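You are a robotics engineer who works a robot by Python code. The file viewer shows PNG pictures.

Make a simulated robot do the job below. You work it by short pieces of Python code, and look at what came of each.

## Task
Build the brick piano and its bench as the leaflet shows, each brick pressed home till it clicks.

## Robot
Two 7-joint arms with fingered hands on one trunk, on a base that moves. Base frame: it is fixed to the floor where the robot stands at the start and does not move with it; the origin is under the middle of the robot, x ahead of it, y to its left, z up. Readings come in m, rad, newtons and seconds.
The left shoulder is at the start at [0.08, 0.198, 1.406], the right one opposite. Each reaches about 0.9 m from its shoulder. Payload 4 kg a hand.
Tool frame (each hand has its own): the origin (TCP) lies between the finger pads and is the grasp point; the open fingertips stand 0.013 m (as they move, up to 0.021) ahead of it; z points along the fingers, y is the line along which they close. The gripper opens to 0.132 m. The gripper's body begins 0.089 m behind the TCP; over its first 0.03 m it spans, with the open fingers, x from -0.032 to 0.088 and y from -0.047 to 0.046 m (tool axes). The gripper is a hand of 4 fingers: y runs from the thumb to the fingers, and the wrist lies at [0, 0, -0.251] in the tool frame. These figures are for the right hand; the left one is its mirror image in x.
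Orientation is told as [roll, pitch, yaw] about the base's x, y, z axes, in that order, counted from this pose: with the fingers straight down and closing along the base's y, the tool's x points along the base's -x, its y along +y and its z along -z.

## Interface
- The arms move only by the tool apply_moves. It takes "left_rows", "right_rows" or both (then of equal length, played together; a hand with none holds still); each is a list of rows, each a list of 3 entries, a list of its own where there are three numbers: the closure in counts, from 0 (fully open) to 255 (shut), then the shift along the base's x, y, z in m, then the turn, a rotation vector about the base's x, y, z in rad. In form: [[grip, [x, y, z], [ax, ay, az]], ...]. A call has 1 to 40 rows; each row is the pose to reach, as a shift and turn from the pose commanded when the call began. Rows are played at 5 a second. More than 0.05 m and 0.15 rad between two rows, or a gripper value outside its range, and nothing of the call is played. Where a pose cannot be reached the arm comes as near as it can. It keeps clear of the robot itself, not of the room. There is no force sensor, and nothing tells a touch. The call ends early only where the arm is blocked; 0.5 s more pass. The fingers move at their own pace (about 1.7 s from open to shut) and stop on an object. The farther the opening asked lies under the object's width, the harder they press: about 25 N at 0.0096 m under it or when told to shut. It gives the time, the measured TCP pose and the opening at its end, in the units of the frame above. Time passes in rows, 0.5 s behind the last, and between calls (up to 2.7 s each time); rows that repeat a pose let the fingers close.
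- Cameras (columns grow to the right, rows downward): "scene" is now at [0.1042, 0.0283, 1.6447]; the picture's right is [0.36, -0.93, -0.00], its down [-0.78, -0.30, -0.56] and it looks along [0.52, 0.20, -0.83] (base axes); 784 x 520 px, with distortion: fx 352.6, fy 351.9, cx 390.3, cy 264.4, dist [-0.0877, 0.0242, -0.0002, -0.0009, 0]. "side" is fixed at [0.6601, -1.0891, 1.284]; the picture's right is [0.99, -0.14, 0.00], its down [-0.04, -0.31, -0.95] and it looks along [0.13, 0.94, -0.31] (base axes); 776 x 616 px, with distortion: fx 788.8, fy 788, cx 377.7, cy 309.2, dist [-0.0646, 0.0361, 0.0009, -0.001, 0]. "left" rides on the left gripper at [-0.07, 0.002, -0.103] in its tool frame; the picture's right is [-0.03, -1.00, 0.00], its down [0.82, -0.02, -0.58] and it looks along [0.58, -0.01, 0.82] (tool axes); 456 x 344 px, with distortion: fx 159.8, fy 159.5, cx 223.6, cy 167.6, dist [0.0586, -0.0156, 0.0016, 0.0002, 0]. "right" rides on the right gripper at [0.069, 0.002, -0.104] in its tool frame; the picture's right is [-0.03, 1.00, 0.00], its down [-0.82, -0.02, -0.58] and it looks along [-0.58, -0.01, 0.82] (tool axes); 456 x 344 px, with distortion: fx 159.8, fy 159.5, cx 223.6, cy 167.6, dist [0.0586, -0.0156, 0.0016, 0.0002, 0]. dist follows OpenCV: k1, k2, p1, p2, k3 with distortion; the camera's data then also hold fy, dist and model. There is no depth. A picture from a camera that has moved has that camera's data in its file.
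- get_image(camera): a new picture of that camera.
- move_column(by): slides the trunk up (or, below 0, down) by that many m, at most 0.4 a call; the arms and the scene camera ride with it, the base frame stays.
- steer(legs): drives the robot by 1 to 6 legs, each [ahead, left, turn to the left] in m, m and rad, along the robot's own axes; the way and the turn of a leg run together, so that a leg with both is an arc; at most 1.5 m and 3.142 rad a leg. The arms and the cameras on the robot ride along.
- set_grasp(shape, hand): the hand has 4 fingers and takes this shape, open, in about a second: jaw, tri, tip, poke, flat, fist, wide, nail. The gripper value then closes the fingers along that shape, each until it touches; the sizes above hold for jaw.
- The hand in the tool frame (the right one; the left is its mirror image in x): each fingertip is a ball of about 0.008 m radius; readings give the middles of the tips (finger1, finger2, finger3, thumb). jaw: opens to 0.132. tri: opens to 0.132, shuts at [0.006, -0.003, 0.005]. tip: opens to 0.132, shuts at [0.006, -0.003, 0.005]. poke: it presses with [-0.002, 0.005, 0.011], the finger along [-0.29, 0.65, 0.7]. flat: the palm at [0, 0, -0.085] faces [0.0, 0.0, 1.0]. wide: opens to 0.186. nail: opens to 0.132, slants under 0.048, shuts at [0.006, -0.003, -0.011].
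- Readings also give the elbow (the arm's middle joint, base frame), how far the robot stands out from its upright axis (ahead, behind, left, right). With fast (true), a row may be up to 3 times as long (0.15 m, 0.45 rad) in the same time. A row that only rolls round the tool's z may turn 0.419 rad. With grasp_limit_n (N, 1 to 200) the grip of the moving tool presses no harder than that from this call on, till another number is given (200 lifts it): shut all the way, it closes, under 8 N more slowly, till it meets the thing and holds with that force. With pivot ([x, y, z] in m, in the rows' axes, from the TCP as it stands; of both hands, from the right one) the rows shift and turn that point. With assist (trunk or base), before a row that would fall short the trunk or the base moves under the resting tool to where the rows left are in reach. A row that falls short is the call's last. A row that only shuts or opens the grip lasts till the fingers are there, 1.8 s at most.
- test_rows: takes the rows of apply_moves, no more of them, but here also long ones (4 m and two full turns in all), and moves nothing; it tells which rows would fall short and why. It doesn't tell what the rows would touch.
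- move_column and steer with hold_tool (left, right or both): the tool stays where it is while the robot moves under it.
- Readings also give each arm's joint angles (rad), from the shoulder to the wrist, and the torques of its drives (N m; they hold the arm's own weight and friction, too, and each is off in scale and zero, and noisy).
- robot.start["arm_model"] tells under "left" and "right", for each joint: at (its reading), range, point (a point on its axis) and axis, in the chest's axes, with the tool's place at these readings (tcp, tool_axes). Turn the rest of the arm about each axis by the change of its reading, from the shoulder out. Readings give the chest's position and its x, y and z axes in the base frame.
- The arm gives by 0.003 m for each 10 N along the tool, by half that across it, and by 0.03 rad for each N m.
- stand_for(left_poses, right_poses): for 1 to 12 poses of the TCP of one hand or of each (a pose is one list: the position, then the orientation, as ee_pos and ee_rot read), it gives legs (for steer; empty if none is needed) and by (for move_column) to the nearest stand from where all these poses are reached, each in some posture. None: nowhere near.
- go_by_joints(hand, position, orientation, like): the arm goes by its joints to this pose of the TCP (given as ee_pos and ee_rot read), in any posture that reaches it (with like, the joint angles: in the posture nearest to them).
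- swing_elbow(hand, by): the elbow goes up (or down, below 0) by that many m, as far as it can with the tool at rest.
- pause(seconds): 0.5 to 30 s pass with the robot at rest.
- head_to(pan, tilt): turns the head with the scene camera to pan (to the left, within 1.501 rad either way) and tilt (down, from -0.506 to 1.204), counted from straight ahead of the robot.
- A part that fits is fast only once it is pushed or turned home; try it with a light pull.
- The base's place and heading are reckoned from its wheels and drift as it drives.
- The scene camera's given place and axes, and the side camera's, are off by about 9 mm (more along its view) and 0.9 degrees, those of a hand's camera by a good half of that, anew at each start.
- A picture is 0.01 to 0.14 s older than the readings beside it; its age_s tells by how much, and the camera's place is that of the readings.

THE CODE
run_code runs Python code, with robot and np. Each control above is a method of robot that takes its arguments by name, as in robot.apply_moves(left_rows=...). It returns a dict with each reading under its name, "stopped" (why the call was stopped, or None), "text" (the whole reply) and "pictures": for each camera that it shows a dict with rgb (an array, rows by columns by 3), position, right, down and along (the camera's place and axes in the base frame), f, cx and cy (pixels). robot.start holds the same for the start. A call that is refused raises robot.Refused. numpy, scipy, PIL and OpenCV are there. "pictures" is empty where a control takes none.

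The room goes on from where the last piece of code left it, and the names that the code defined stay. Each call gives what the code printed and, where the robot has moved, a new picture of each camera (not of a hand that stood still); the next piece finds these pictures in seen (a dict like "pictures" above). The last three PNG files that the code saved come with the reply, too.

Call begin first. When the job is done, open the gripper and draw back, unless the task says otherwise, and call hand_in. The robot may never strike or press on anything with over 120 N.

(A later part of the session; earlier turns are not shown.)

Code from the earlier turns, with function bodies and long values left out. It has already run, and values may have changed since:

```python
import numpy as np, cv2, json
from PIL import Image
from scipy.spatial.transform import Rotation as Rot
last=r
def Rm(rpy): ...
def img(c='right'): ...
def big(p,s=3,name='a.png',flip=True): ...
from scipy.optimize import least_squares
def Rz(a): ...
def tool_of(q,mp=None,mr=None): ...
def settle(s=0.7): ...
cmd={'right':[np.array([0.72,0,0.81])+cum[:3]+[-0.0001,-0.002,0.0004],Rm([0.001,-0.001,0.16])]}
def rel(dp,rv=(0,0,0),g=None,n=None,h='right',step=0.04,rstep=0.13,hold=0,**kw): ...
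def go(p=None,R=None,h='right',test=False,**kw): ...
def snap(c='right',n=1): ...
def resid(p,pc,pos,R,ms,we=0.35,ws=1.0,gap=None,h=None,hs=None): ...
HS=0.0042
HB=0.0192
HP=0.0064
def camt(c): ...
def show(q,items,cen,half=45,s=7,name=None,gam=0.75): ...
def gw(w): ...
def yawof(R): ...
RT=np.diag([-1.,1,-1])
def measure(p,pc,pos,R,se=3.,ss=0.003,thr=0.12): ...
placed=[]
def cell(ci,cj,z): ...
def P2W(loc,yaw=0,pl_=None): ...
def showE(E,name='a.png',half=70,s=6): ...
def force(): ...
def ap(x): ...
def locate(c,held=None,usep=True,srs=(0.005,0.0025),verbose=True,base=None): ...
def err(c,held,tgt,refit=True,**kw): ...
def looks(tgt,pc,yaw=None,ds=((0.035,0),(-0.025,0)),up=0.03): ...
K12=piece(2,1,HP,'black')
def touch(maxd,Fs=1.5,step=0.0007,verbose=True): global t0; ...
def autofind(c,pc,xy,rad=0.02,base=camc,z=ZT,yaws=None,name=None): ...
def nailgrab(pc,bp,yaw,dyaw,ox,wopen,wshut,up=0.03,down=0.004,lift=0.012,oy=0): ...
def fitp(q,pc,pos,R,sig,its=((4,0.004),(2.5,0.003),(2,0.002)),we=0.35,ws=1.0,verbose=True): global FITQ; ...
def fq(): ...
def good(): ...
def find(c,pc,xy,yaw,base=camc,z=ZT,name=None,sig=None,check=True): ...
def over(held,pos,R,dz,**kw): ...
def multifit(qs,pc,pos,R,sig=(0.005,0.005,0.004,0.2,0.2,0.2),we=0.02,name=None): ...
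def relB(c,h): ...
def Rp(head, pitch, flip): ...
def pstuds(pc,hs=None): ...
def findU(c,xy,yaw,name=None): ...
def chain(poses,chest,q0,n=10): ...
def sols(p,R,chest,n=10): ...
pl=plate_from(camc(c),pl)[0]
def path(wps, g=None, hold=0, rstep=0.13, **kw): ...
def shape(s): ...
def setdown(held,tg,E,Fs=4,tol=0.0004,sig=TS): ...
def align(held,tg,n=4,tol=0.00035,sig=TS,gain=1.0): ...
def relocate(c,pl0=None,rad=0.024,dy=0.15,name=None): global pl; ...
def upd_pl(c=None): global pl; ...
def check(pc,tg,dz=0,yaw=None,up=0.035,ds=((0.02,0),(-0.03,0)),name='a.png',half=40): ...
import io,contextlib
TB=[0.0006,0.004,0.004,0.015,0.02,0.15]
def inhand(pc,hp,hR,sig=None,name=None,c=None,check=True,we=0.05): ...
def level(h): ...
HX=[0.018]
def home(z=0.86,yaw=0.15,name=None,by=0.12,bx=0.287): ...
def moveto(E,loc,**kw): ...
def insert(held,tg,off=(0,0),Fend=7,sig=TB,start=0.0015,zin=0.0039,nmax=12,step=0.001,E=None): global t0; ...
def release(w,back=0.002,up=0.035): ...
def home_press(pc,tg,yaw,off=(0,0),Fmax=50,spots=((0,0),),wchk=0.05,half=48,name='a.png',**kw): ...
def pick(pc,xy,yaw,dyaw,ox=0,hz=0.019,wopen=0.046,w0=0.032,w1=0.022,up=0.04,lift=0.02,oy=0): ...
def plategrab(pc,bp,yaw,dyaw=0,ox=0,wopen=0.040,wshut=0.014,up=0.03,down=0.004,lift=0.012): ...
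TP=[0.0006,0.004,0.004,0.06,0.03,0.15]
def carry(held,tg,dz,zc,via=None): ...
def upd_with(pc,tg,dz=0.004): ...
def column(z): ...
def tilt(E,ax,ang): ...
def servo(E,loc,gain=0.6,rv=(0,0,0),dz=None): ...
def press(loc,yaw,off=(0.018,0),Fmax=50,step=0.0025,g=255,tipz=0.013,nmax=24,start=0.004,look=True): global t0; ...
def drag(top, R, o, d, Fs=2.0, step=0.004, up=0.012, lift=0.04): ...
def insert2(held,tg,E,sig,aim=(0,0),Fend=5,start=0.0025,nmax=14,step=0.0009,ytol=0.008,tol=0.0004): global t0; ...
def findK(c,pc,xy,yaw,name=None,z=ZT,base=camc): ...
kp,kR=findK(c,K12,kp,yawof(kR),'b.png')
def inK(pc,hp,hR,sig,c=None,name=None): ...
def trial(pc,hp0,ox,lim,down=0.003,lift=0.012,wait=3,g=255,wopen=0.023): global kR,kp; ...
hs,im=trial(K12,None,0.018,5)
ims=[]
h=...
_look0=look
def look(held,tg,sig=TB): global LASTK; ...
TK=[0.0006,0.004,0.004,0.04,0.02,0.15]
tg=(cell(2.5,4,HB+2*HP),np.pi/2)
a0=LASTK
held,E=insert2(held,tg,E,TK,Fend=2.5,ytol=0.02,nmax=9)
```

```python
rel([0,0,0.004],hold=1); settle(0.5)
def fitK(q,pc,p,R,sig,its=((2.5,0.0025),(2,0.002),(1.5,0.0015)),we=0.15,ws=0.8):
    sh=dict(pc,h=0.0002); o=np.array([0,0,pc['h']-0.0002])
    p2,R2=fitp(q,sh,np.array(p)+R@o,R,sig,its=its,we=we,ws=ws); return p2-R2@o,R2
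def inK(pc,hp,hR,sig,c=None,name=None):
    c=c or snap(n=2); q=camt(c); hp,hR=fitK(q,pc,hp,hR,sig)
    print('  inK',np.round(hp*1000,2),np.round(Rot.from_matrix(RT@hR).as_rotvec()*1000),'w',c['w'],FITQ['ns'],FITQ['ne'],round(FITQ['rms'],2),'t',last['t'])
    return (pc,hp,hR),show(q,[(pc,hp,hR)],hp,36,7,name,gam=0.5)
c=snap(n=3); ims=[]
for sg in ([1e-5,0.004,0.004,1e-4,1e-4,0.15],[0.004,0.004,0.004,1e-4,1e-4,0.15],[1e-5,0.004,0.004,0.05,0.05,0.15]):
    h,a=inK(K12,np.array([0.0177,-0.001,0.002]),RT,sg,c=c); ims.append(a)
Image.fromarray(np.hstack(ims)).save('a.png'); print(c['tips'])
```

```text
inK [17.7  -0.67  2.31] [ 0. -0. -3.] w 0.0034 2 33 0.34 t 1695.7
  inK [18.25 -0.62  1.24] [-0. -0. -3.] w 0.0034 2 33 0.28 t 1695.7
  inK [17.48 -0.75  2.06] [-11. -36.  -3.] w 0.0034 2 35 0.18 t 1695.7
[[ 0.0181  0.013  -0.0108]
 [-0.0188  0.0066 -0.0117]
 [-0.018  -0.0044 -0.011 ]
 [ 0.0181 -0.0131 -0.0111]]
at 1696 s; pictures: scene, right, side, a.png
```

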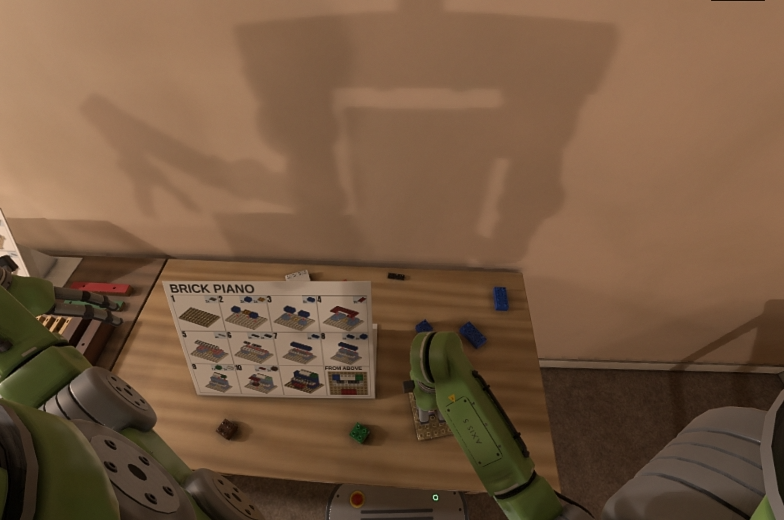

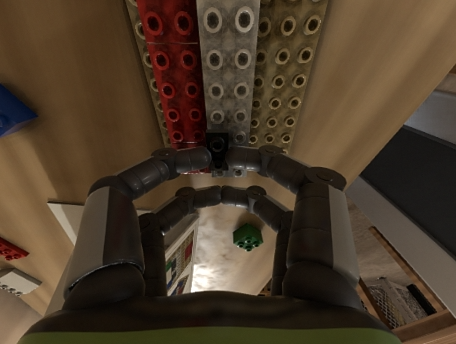

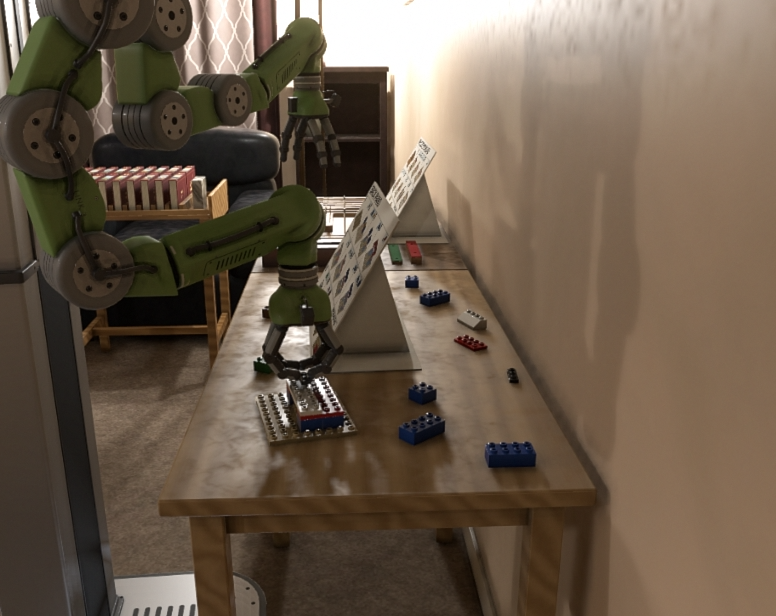

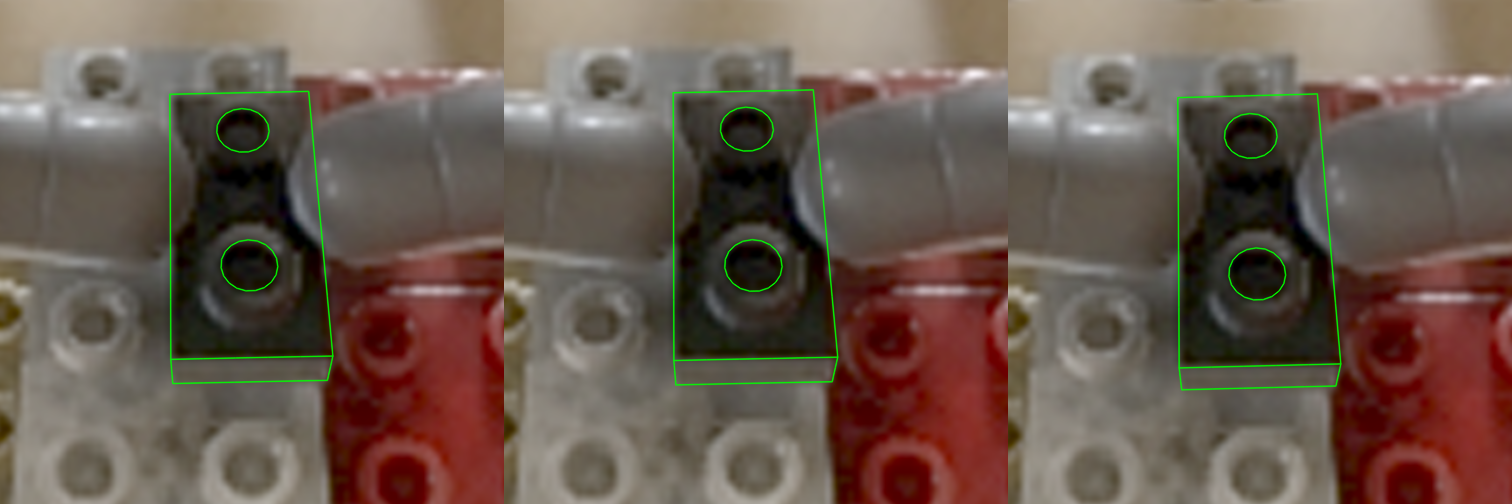

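```python
relocate(c,rad=0.007,dy=0.05)
TK=[1e-5,0.004,0.004,0.01,0.01,0.15]; held=(K12,np.array([0.0177,-0.0007,0.0022]),RT.copy())
held,E=look(held,tg,TK); a0=LASTK
held,E=insert2(held,tg,E,TK,Fend=2.5,ytol=0.02,nmax=9); showE(E,'b.png',half=50,s=7)
```

```text
relocate score 0.233 [ 0.7003 -0.0017  0.7708  0.1387]
  plate shift [-0.2 -0.6  0.8] 4.8 27 0.11
  e [0.4  0.25 4.89] r [ 7. -3. -4.] hp [17.7 -0.7  2.3] 2 34 0.31 | n 26 0.11 t-c [-0.  -0.  -0.8]
  e [0.36 0.2  6.64] r [ 9. -5. -9.] hp [17.7 -0.7  2.2] 2 35 0.37 | n 28 0.15 t-c [ 0.4  0.3 -1. ]
   F -0.2  e [0.45 0.12 6.21] r [ 7. -3.  2.] hp [17.7 -0.7  2.2] 2 35 0.3 | n 28 0.16 t-c [ 0.6  0.3 -0.5]
   F -0.3  e [0.35 0.04 4.67] r [ 6. -4.  1.] hp [17.7 -0.7  2.3] 2 35 0.35 | n 25 0.12 t-c [ 0.8  0.3 -1.1]
   F  0.1  e [-0.8  0.1  4.2] r [ 5. -3.  1.] hp [17.7 -0.6  2.3] 2 33 0.37 | n 24 0.12 t-c [-0.2  0.3 -0.6]
   F -0.3  e [ 0.18 -0.18  3.37] r [ 6. -4.  4.] hp [17.7 -0.6  2.3] 2 32 0.38 | n 25 0.12 t-c [ 0.4  0.1 -0.5]
   F  1.7  e [ 0.07 -0.21  2.28] r [10. -4.  3.] hp [17.6 -0.5  2.2] 2 29 0.4 | n 24 0.11 t-c [ 0.4 -0.  -0.8]
   F  1.8  e [ 0.01 -0.2   2.28] r [10. -3.  2.] hp [17.6 -0.5  2.2] 2 30 0.41 | n 24 0.11 t-c [ 0.4 -0.   0.1]
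   F  4.2  e [ 0.22 -0.19  2.19] r [ 9. -5. -3.] hp [17.7 -0.7  2.1] 2 34 0.42 | n 24 0.1 t-c [0.4 0.  0.8]
at 1704 s; pictures: scene, side, b.png
```

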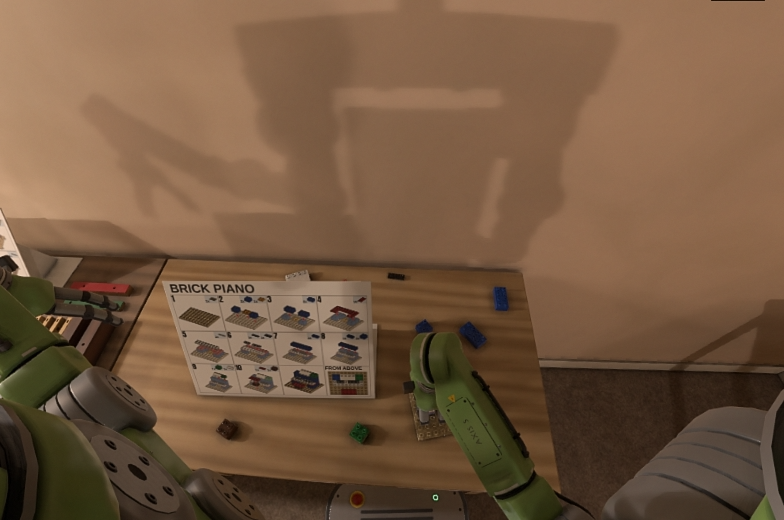

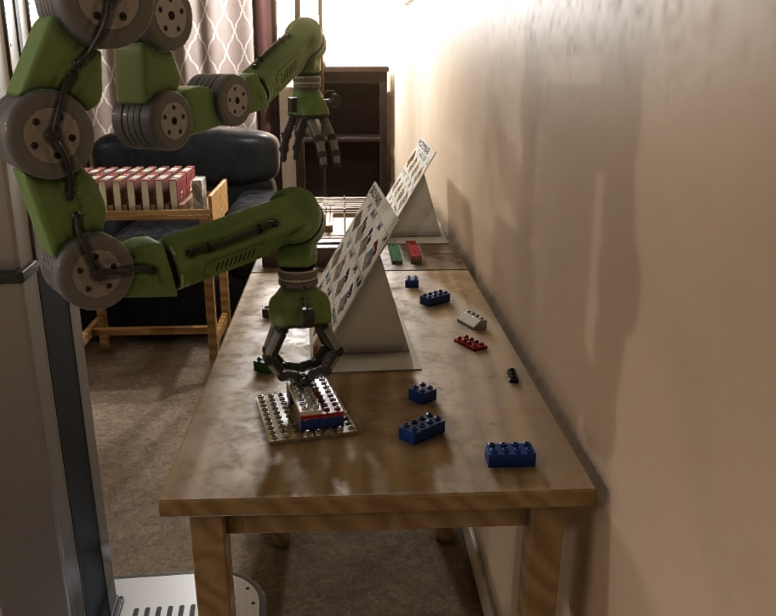

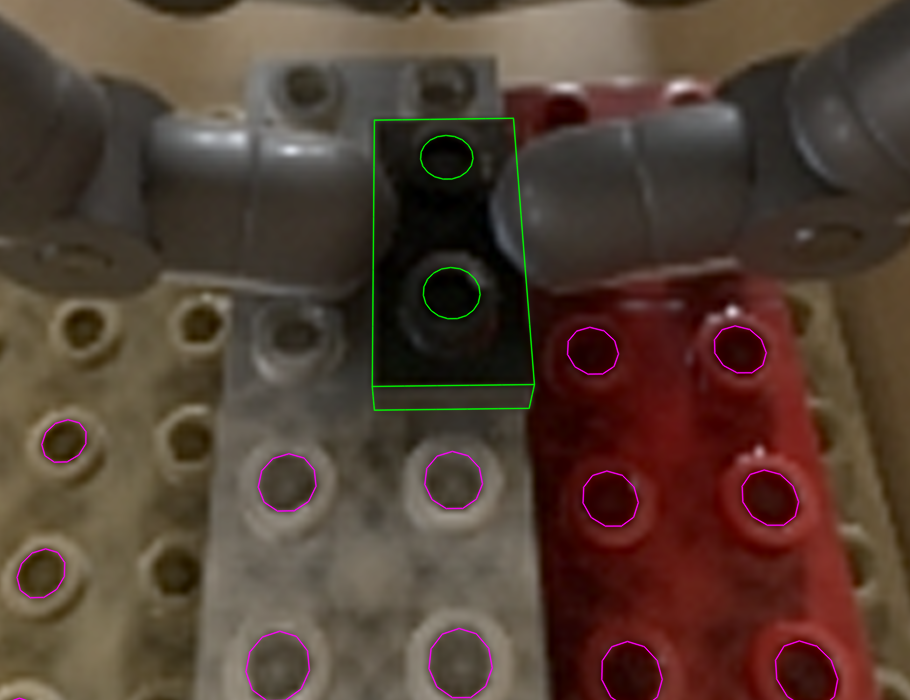

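```python
rel([0,0,0.0008],hold=1); settle(0.5); print('   F %4.1f'%force(),end=''); held,E=look(held,tg,TK)
for i in range(4):
    d=Rz(pl[3])@[0,0.0005,0]; rel(d,hold=1); settle(0.5); print('   F %4.1f'%force(),end=''); held,E=look(held,tg,TK)
```

```text
F  2.2  e [ 0.11 -0.19  2.24] r [ 9. -5.  2.] hp [17.6 -0.6  2.2] 2 34 0.46 | n 24 0.11 t-c [0.4 0.  0.1]
   F -0.3  e [-1.79  1.03  2.17] r [  -4.   -1. -101.] hp [17.7  0.7  1.9] 0 22 9.0 | n 27 0.13 t-c [-0.3  0.7 -0.2]
   F  1.1  e [-2.41  1.09  2.2 ] r [ -4.  -2. -73.] hp [17.7  1.3  2.2] 0 21 9.0 | n 25 0.11 t-c [-0.3  0.2  0.1]
   F  1.4  e [-2.31  1.    2.18] r [ -6.  -1. -76.] hp [17.8  1.2  2.3] 0 22 9.0 | n 25 0.11 t-c [-0.2 -0.3  0.1]
   F  3.1  e [-2.31  0.98  1.96] r [ -4.  -3. -77.] hp [17.7  1.3  2.1] 0 22 9.0 | n 26 0.15 t-c [-0.  -0.8 -0.2]
at 1710 s; pictures: scene, side
```

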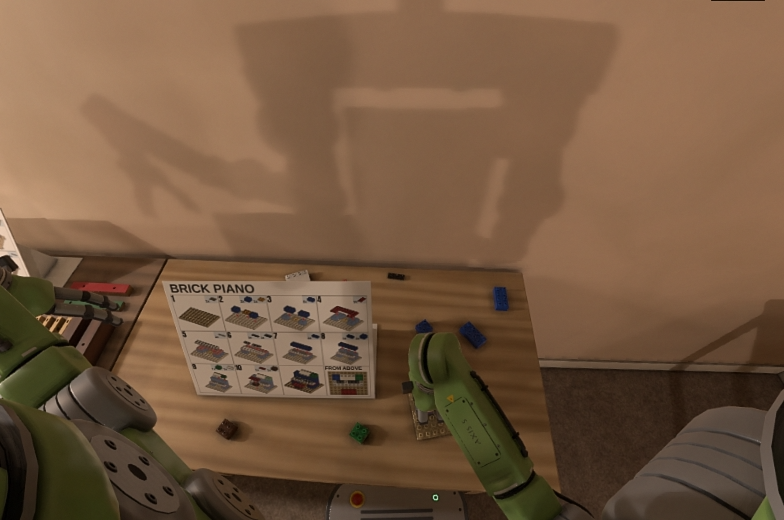

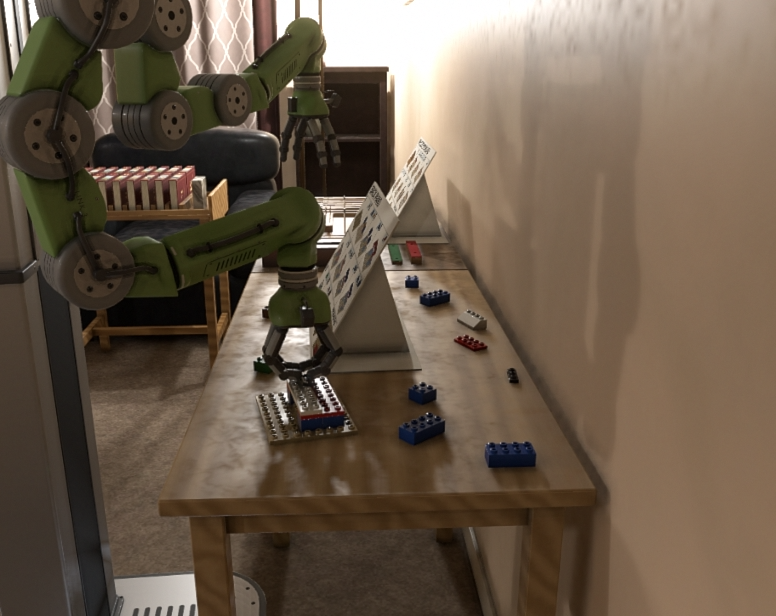

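```python
c=snap(n=3); big(c,3,'a.png'); print(c['tips'],c['w']); s=img('side'); Image.fromarray(cv2.resize(s['rgb'][330:480,230:400],None,fx=6,fy=6,interpolation=cv2.INTER_CUBIC)).save('b.png')
```

```text
[[ 0.0184  0.0101 -0.0133]
 [-0.0178  0.007  -0.0098]
 [-0.0176 -0.0055 -0.0102]
 [ 0.0193 -0.0112 -0.0109]] 0.0019
at 1710 s; pictures: a.png, b.png
```

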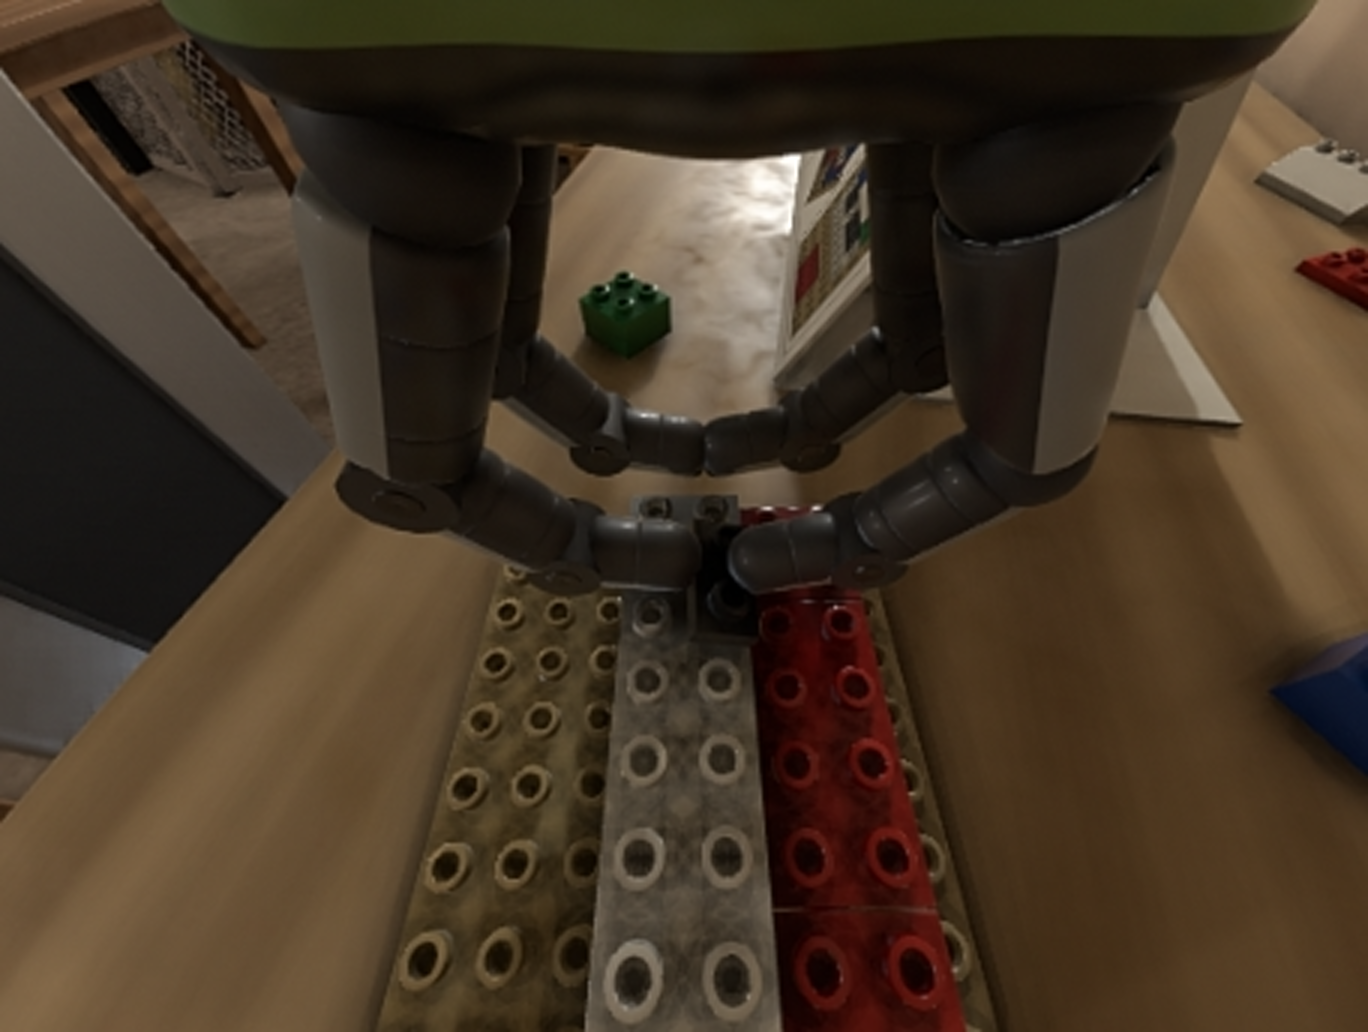

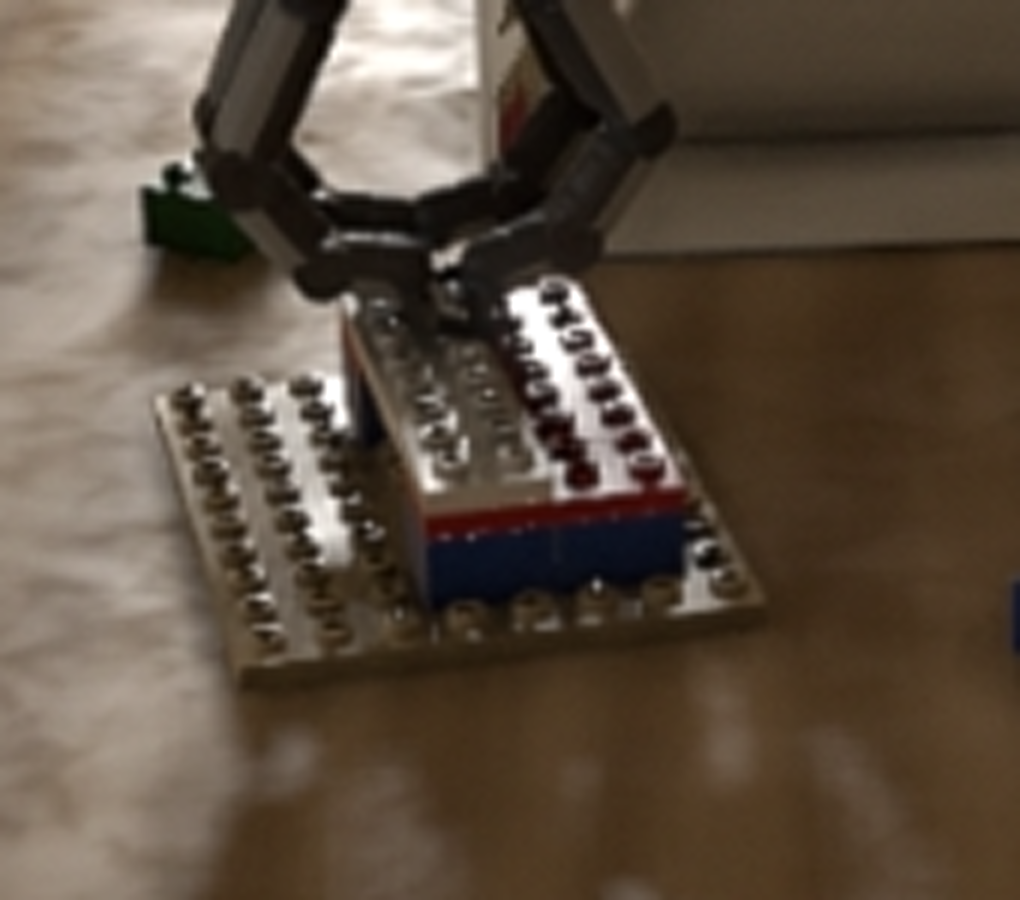

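```python
rel([0,0,0.001],g=gw(0.022),hold=2,grasp_limit_n=200); rel([0,0,0.03],step=0.008); rel([0,0,0],g=gw(0.045),hold=1); settle(0.5); upd_pl()
def checkK(pc,tg,x0=(0,0,0.002,0,0,0),yaw=None,ds=((0.045,0),(0.02,0),(-0.015,0)),up=0.02,name='a.png',vs=None):
    vs=vs or looks(tg,pc,yaw=yaw,ds=ds,up=up); gp,gR=P2W(*tg); placed.append((pc,tg[0]+[0,0,0.002],tg[1]))
    try: qs=[locate(c,verbose=False) for c in vs]
    finally: placed.pop()
    sh=dict(pc,h=0.0002); o=np.array([0,0,pc['h']-0.0002]); x=np.array(x0,float); sig=np.array([0.003,0.003,0.003,0.1,0.1,0.1]); Rq=Rz(pl[3])
    ap=lambda x:(gp+Rq@x[:3],Rot.from_rotvec(Rq@x[3:]).as_matrix()@gR); tp_=lambda x:(ap(x)[0]+ap(x)[1]@o,ap(x)[1])
    for se,ss in ((3,0.003),(2.5,0.0025),(2,0.002),(1.5,0.0015)):
        ms=[measure(q,sh,*tp_(x),se,ss) for q in qs]
        x=least_squares(lambda x:np.concatenate([resid(q,sh,*tp_(x),m,0.15,0.7) for q,m in zip(qs,ms)]+[0.15*x/sig]),x,loss='soft_l1',f_scale=0.15,x_scale=0.001).x
    print('CHECKK mm',np.round(x[:3]*1000,2),'mrad',np.round(x[3:]*1000),[(len(m[0]),len(m[1])) for m in ms],[(len(q['X']),round(float(q['rms']),2)) for q in qs])
    Image.fromarray(np.hstack([show(q,[(pc,)+ap(x)],gp+[0,0,0.004],36,7,gam=0.55) for q in qs])).save(name); return x,vs
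x,vs=checkK(K12,tg)
```

```text
plate shift [0.1 1.1 0.5] -4.0 44 0.14
CHECKK mm [0.28 0.14 2.02] mrad [-15. 298.  13.] [(54, 2), (48, 2), (27, 2)] [(30, 0.11), (35, 0.11), (44, 0.11)]
at 1717 s; pictures: scene, right, side, a.png
```

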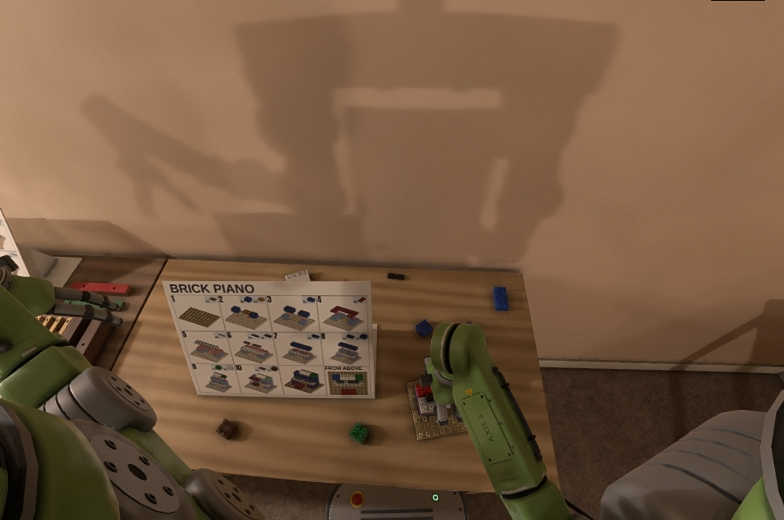

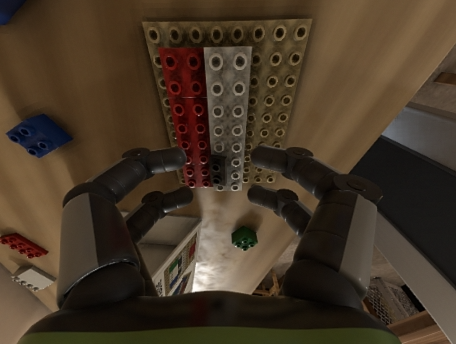

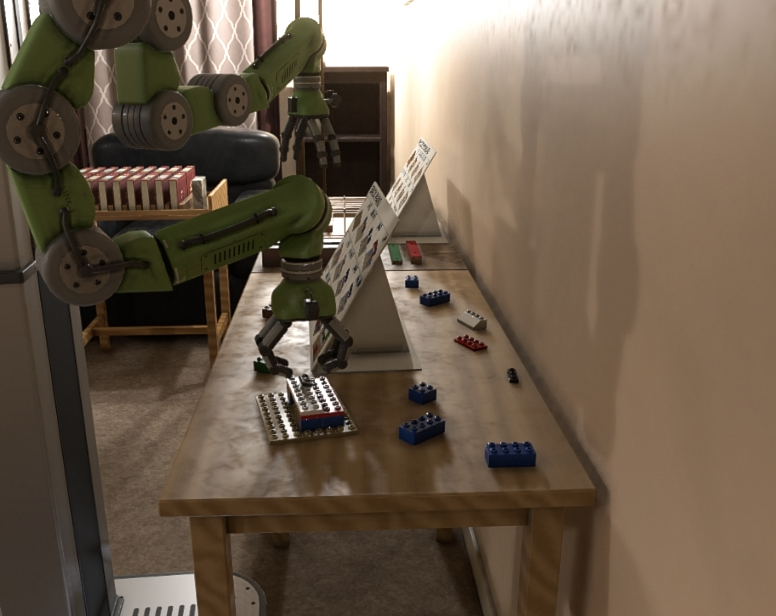

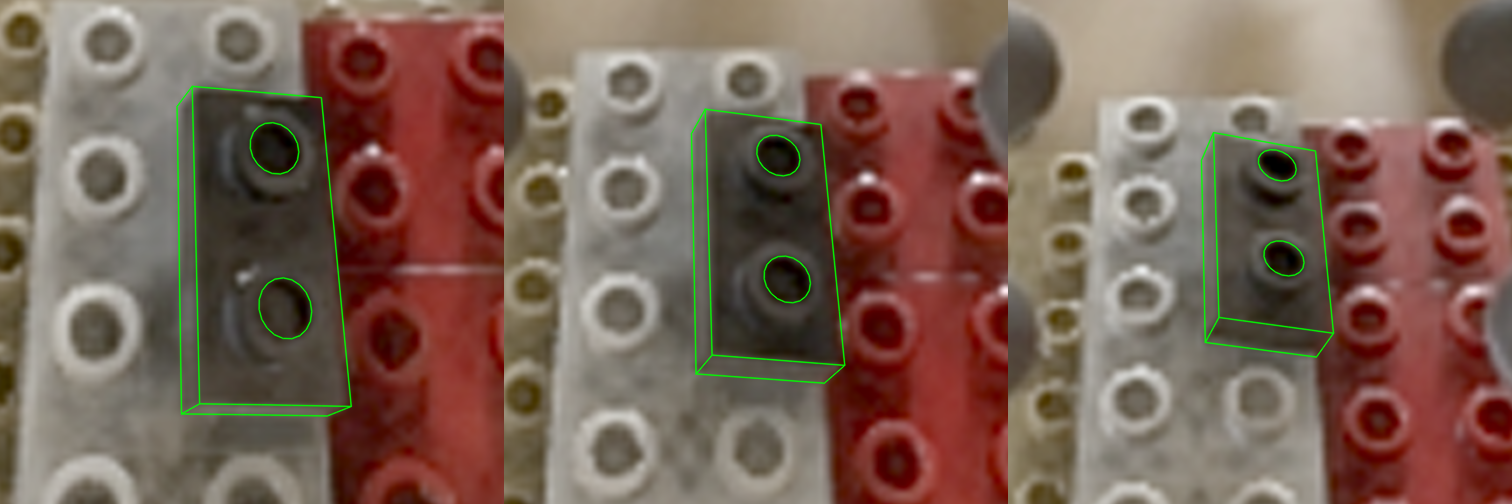

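```python
rel([0,0,0.03]); shape('jaw'); settle(0.5)
placed.append((K12,)+tg); upd_pl()
press(cell(2.5,4,HB+3*HP+HS)+[-0.0015,0,0],0,off=(0.018,0),Fmax=24,step=0.0015,start=0.0055)
rel([0,0,0.035],step=0.01); rel([0,0,0.005],g=gw(0.05),hold=1); settle(0.5); upd_pl(); placed.pop()
x,vs=checkK(K12,tg,x0=(0,0,0,0,0,0),yaw=pl[3]+np.pi/2,up=0.035)
```

```text
plate shift [ 0.6 -0.   0.7] -0.3 65 0.13
 press offset [0.3 0.  9.1] 41 0.13
 (0N 4.5|-0.2,0.4) (2N 3.3|0.4,0.2) (5N 3.1|0.4,0.1) (12N 2.8|0.6,-0.0) (15N 2.5|0.4,-0.1) (18N 2.3|0.8,0.6) (24N 2.0|0.7,0.5)
  plate shift [-0.1 -0.1  0.1] 6.4 50 0.11
CHECKK mm [0.49 0.12 2.35] mrad [ -8. 278.  17.] [(52, 2), (47, 2), (25, 2)] [(29, 0.09), (42, 0.14), (44, 0.1)]
at 1747 s; pictures: scene, right, side, a.png
```

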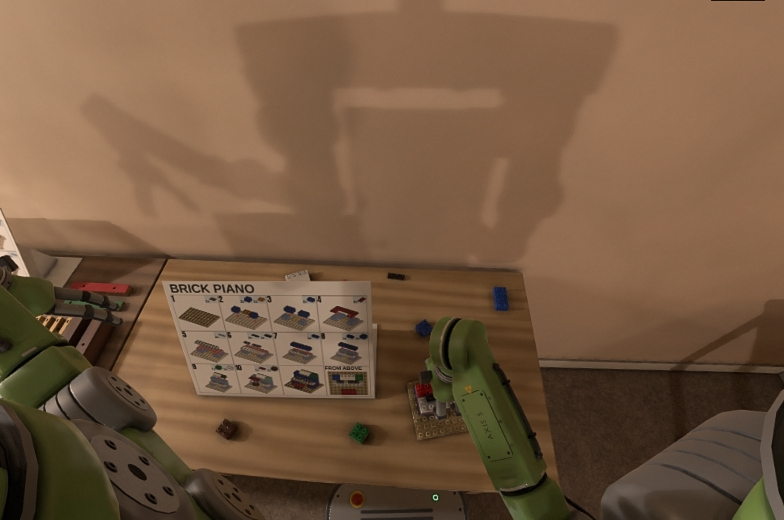

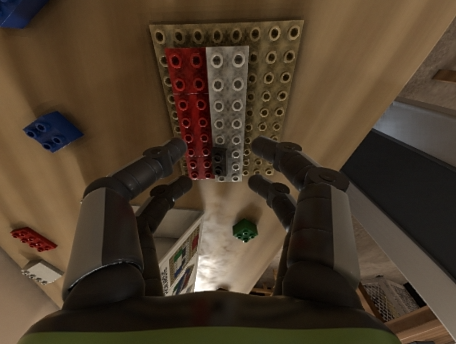

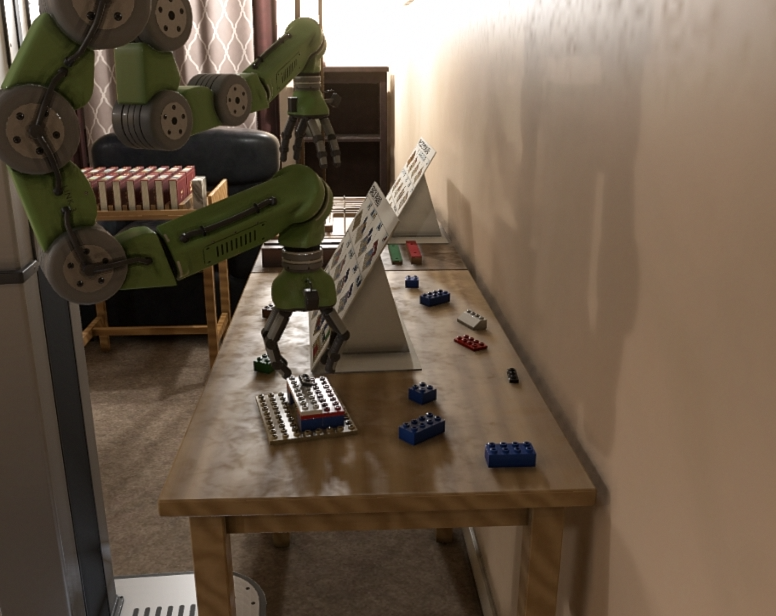

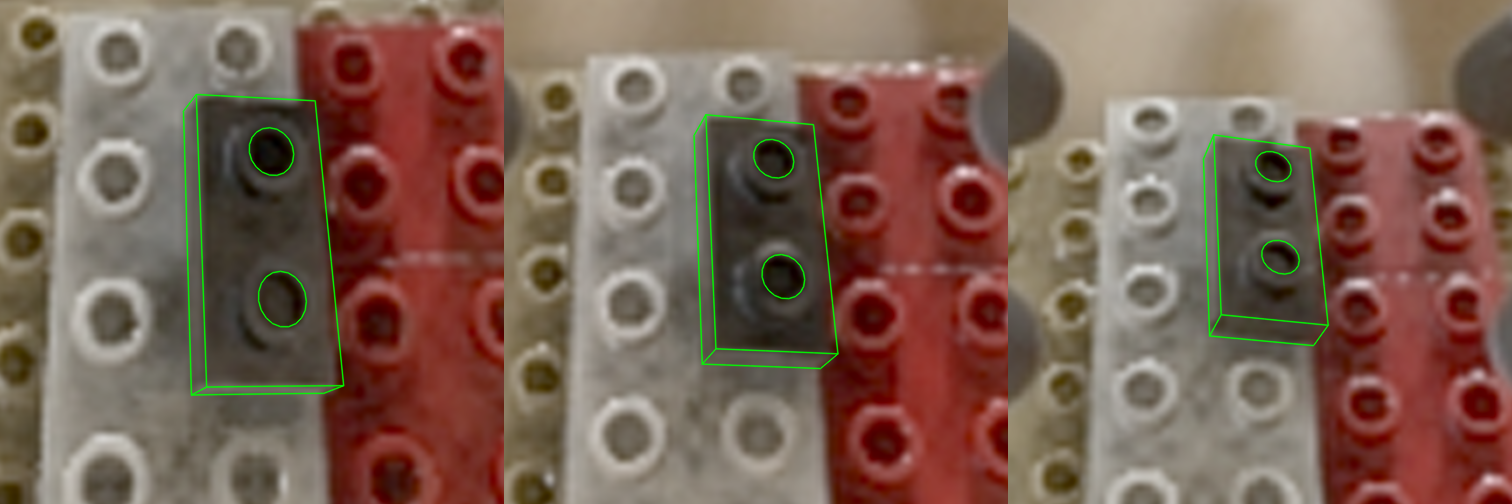

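```python
def seeK(pc,tg,x0,name=None,fix=(0.0015,0.0005,0.002,0.02,0.3,0.03)):
    c=snap(n=2); gp,gR=P2W(*tg); placed.append((pc,tg[0]+[0,0,0.002],tg[1]))
    try: q=locate(c,verbose=False)
    finally: placed.pop()
    sh=dict(pc,h=0.0002); o=np.array([0,0,pc['h']-0.0002]); x0=np.array(x0,float); x=x0.copy(); sig=np.array(fix); Rq=Rz(pl[3])
    ap=lambda x:(gp+Rq@x[:3],Rot.from_rotvec(Rq@x[3:]).as_matrix()@gR); tp_=lambda x:(ap(x)[0]+ap(x)[1]@o,ap(x)[1])
    for se,ss in ((3,0.004),(2.5,0.003),(2,0.002)):
        m=measure(q,sh,*tp_(x),se,ss)
        x=least_squares(lambda x:np.r_[resid(q,sh,*tp_(x),m,0.15,0.7),0.15*(x-x0*[0,0,1,0,1,0])/sig],x,loss='soft_l1',f_scale=0.15,x_scale=0.001).x
    tp,tR=tool_of(q); tips=(tp+c['tips']@tR.T-gp)@Rq
    print('  seeK',np.round(x[:3]*1000,1),np.round(x[3:]*1000),len(m[0]),len(m[1]),'tcp',np.round((tp-gp)@Rq*1000,1),'t-c',np.round((tp-c['cp'])*1000,1))
    return x,show(q,[(pc,)+ap(x)],gp+[0,0,0.004],36,7,name,gam=0.55),(tp-gp)@Rq
gp,gR=P2W(*tg); Rt=Rm([0,0,pl[3]+np.pi/2]); Rq=Rz(pl[3])
# rear ball of near pair: tool (0.018,-0.008,0.005)
print(Rq.T@Rt@np.array([0.018,-0.008,0.005]))
pt=gp+Rq@[-0.0058,0,0.0105+0.009]-Rt@[0.018,-0.008,0.005]
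go(pt+[0,0,0.03],Rt); rel([0,0,0],g=255,hold=1); go(pt+[0,0,0.006],step=0.008); settle(0.6)
xk,a0,tl=seeK(K12,tg,x); want=Rq.T@(pt-gp); d=want-tl; rel(Rq@[d[0],d[1],0]+[0,0,-0.003],hold=1); settle(0.5)
touch(0.008,2.0,step=0.0008); settle(0.5); xk,a1,tl=seeK(K12,tg,xk)
Image.fromarray(np.hstack([a0,a1])).save('a.png')
```

```text
[ 0.008 -0.018 -0.005]
  seeK [0.5 0.  3. ] [ -2. 295.  -1.] 17 1 tcp [-14.2  17.8  30. ] t-c [-0.4 -0.2 -0.5]
  touch [-0.1, -1.3, -0.7, -0.1, -0.3, -0.3, -0.1, 2.5] z 0.8197
  seeK [1.3 0.  2.9] [  1. 208.  -4.] 16 1 tcp [-13.3  18.2  20.9] t-c [ 0.1  0.1 -0.2]
at 1760 s; pictures: scene, right, side, a.png
```

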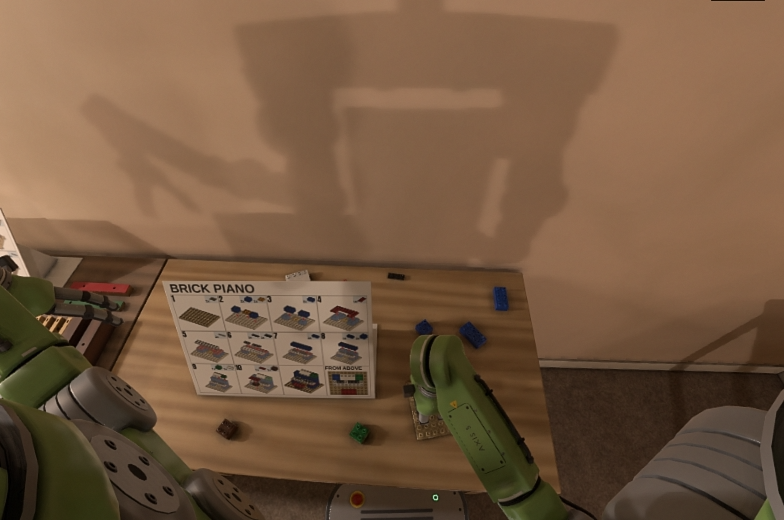

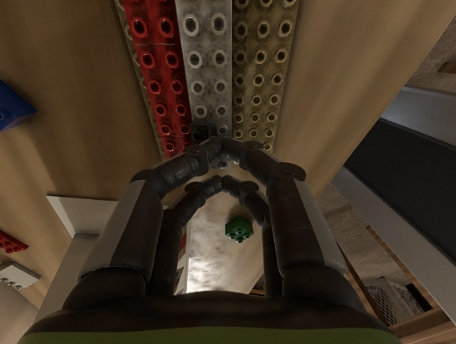

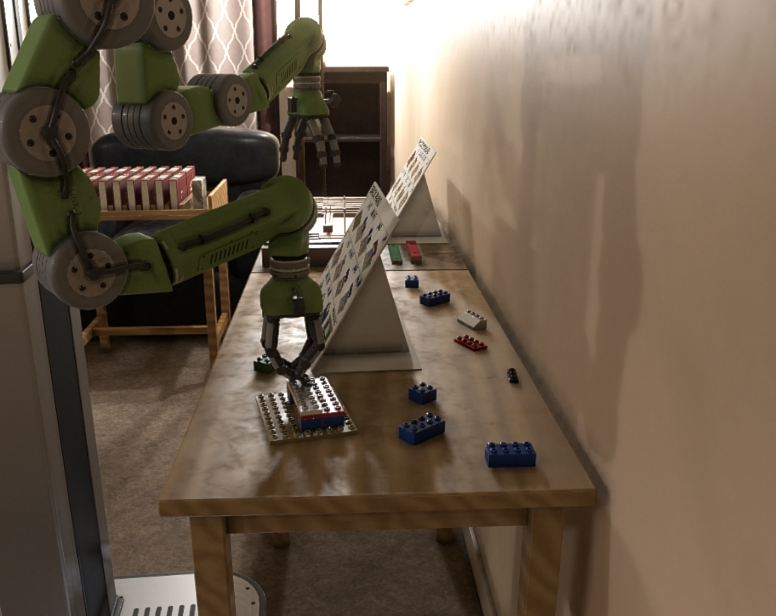

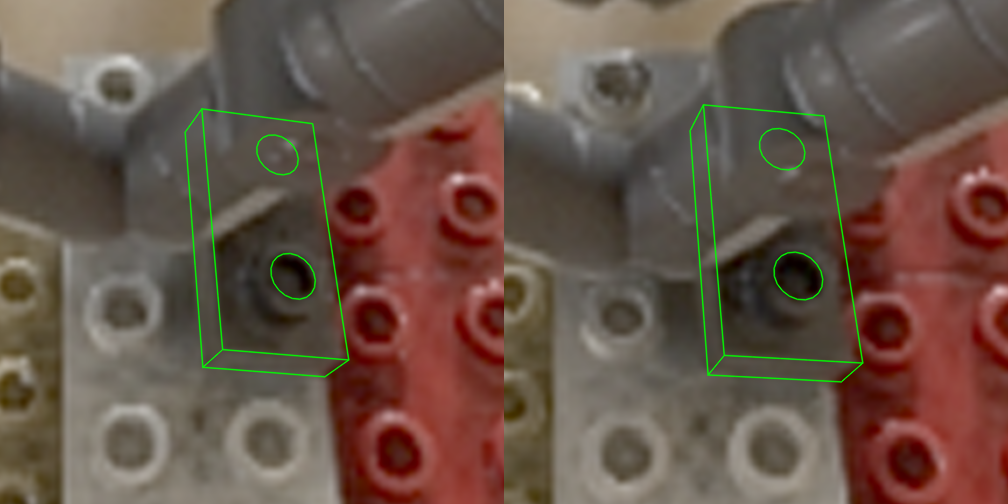

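```python
ims=[]
rel([0,0,-0.001],hold=1)
for i in range(6):
    rel(Rq@[-0.0008,0,0],hold=1); settle(0.5); print('F %.1f'%force(),end=''); xk,a,tl=seeK(K12,tg,xk); ims.append(a); top=xk[0]+0.0106*xk[4]; print('     top X',round(top*1000,2))
    if top<0.001: break
while len(ims)<6: ims.append(ims[0]*0)
Image.fromarray(np.vstack([np.hstack(ims[:3]),np.hstack(ims[3:])])).save('a.png')
```

```text
F 0.1  seeK [0.7 0.  3.3] [ -1. 262.   4.] 15 0 tcp [-14.9  18.   19.7] t-c [-0.7 -0.3 -0.4]
     top X 3.44
F 0.0  seeK [ 0.1 -0.1  3.1] [  1. 371. -12.] 18 0 tcp [-15.1  18.   19.4] t-c [-0.1 -0.2 -0.7]
     top X 4.0
F 0.2  seeK [0.5 0.  3.4] [ -0. 283.   0.] 16 0 tcp [-16.3  17.9  19.6] t-c [-0.5 -0.4 -0.5]
     top X 3.52
F 0.2  seeK [ 1.  -0.1  3.6] [  1. 226.   1.] 17 0 tcp [-17.4  18.   19.2] t-c [-0.8 -0.3 -0.9]
     top X 3.39
F 0.0  seeK [0.6 0.  3.2] [ -0. 258.   3.] 16 1 tcp [-18.5  18.   19.8] t-c [-1.1 -0.3 -0.3]
     top X 3.33
F -0.0  seeK [ 0.4 -0.   3. ] [ -1. 297.   3.] 16 1 tcp [-18.5  18.   19.4] t-c [-0.3 -0.3 -0.7]
     top X 3.55
at 1766 s; pictures: scene, right, side, a.png
```

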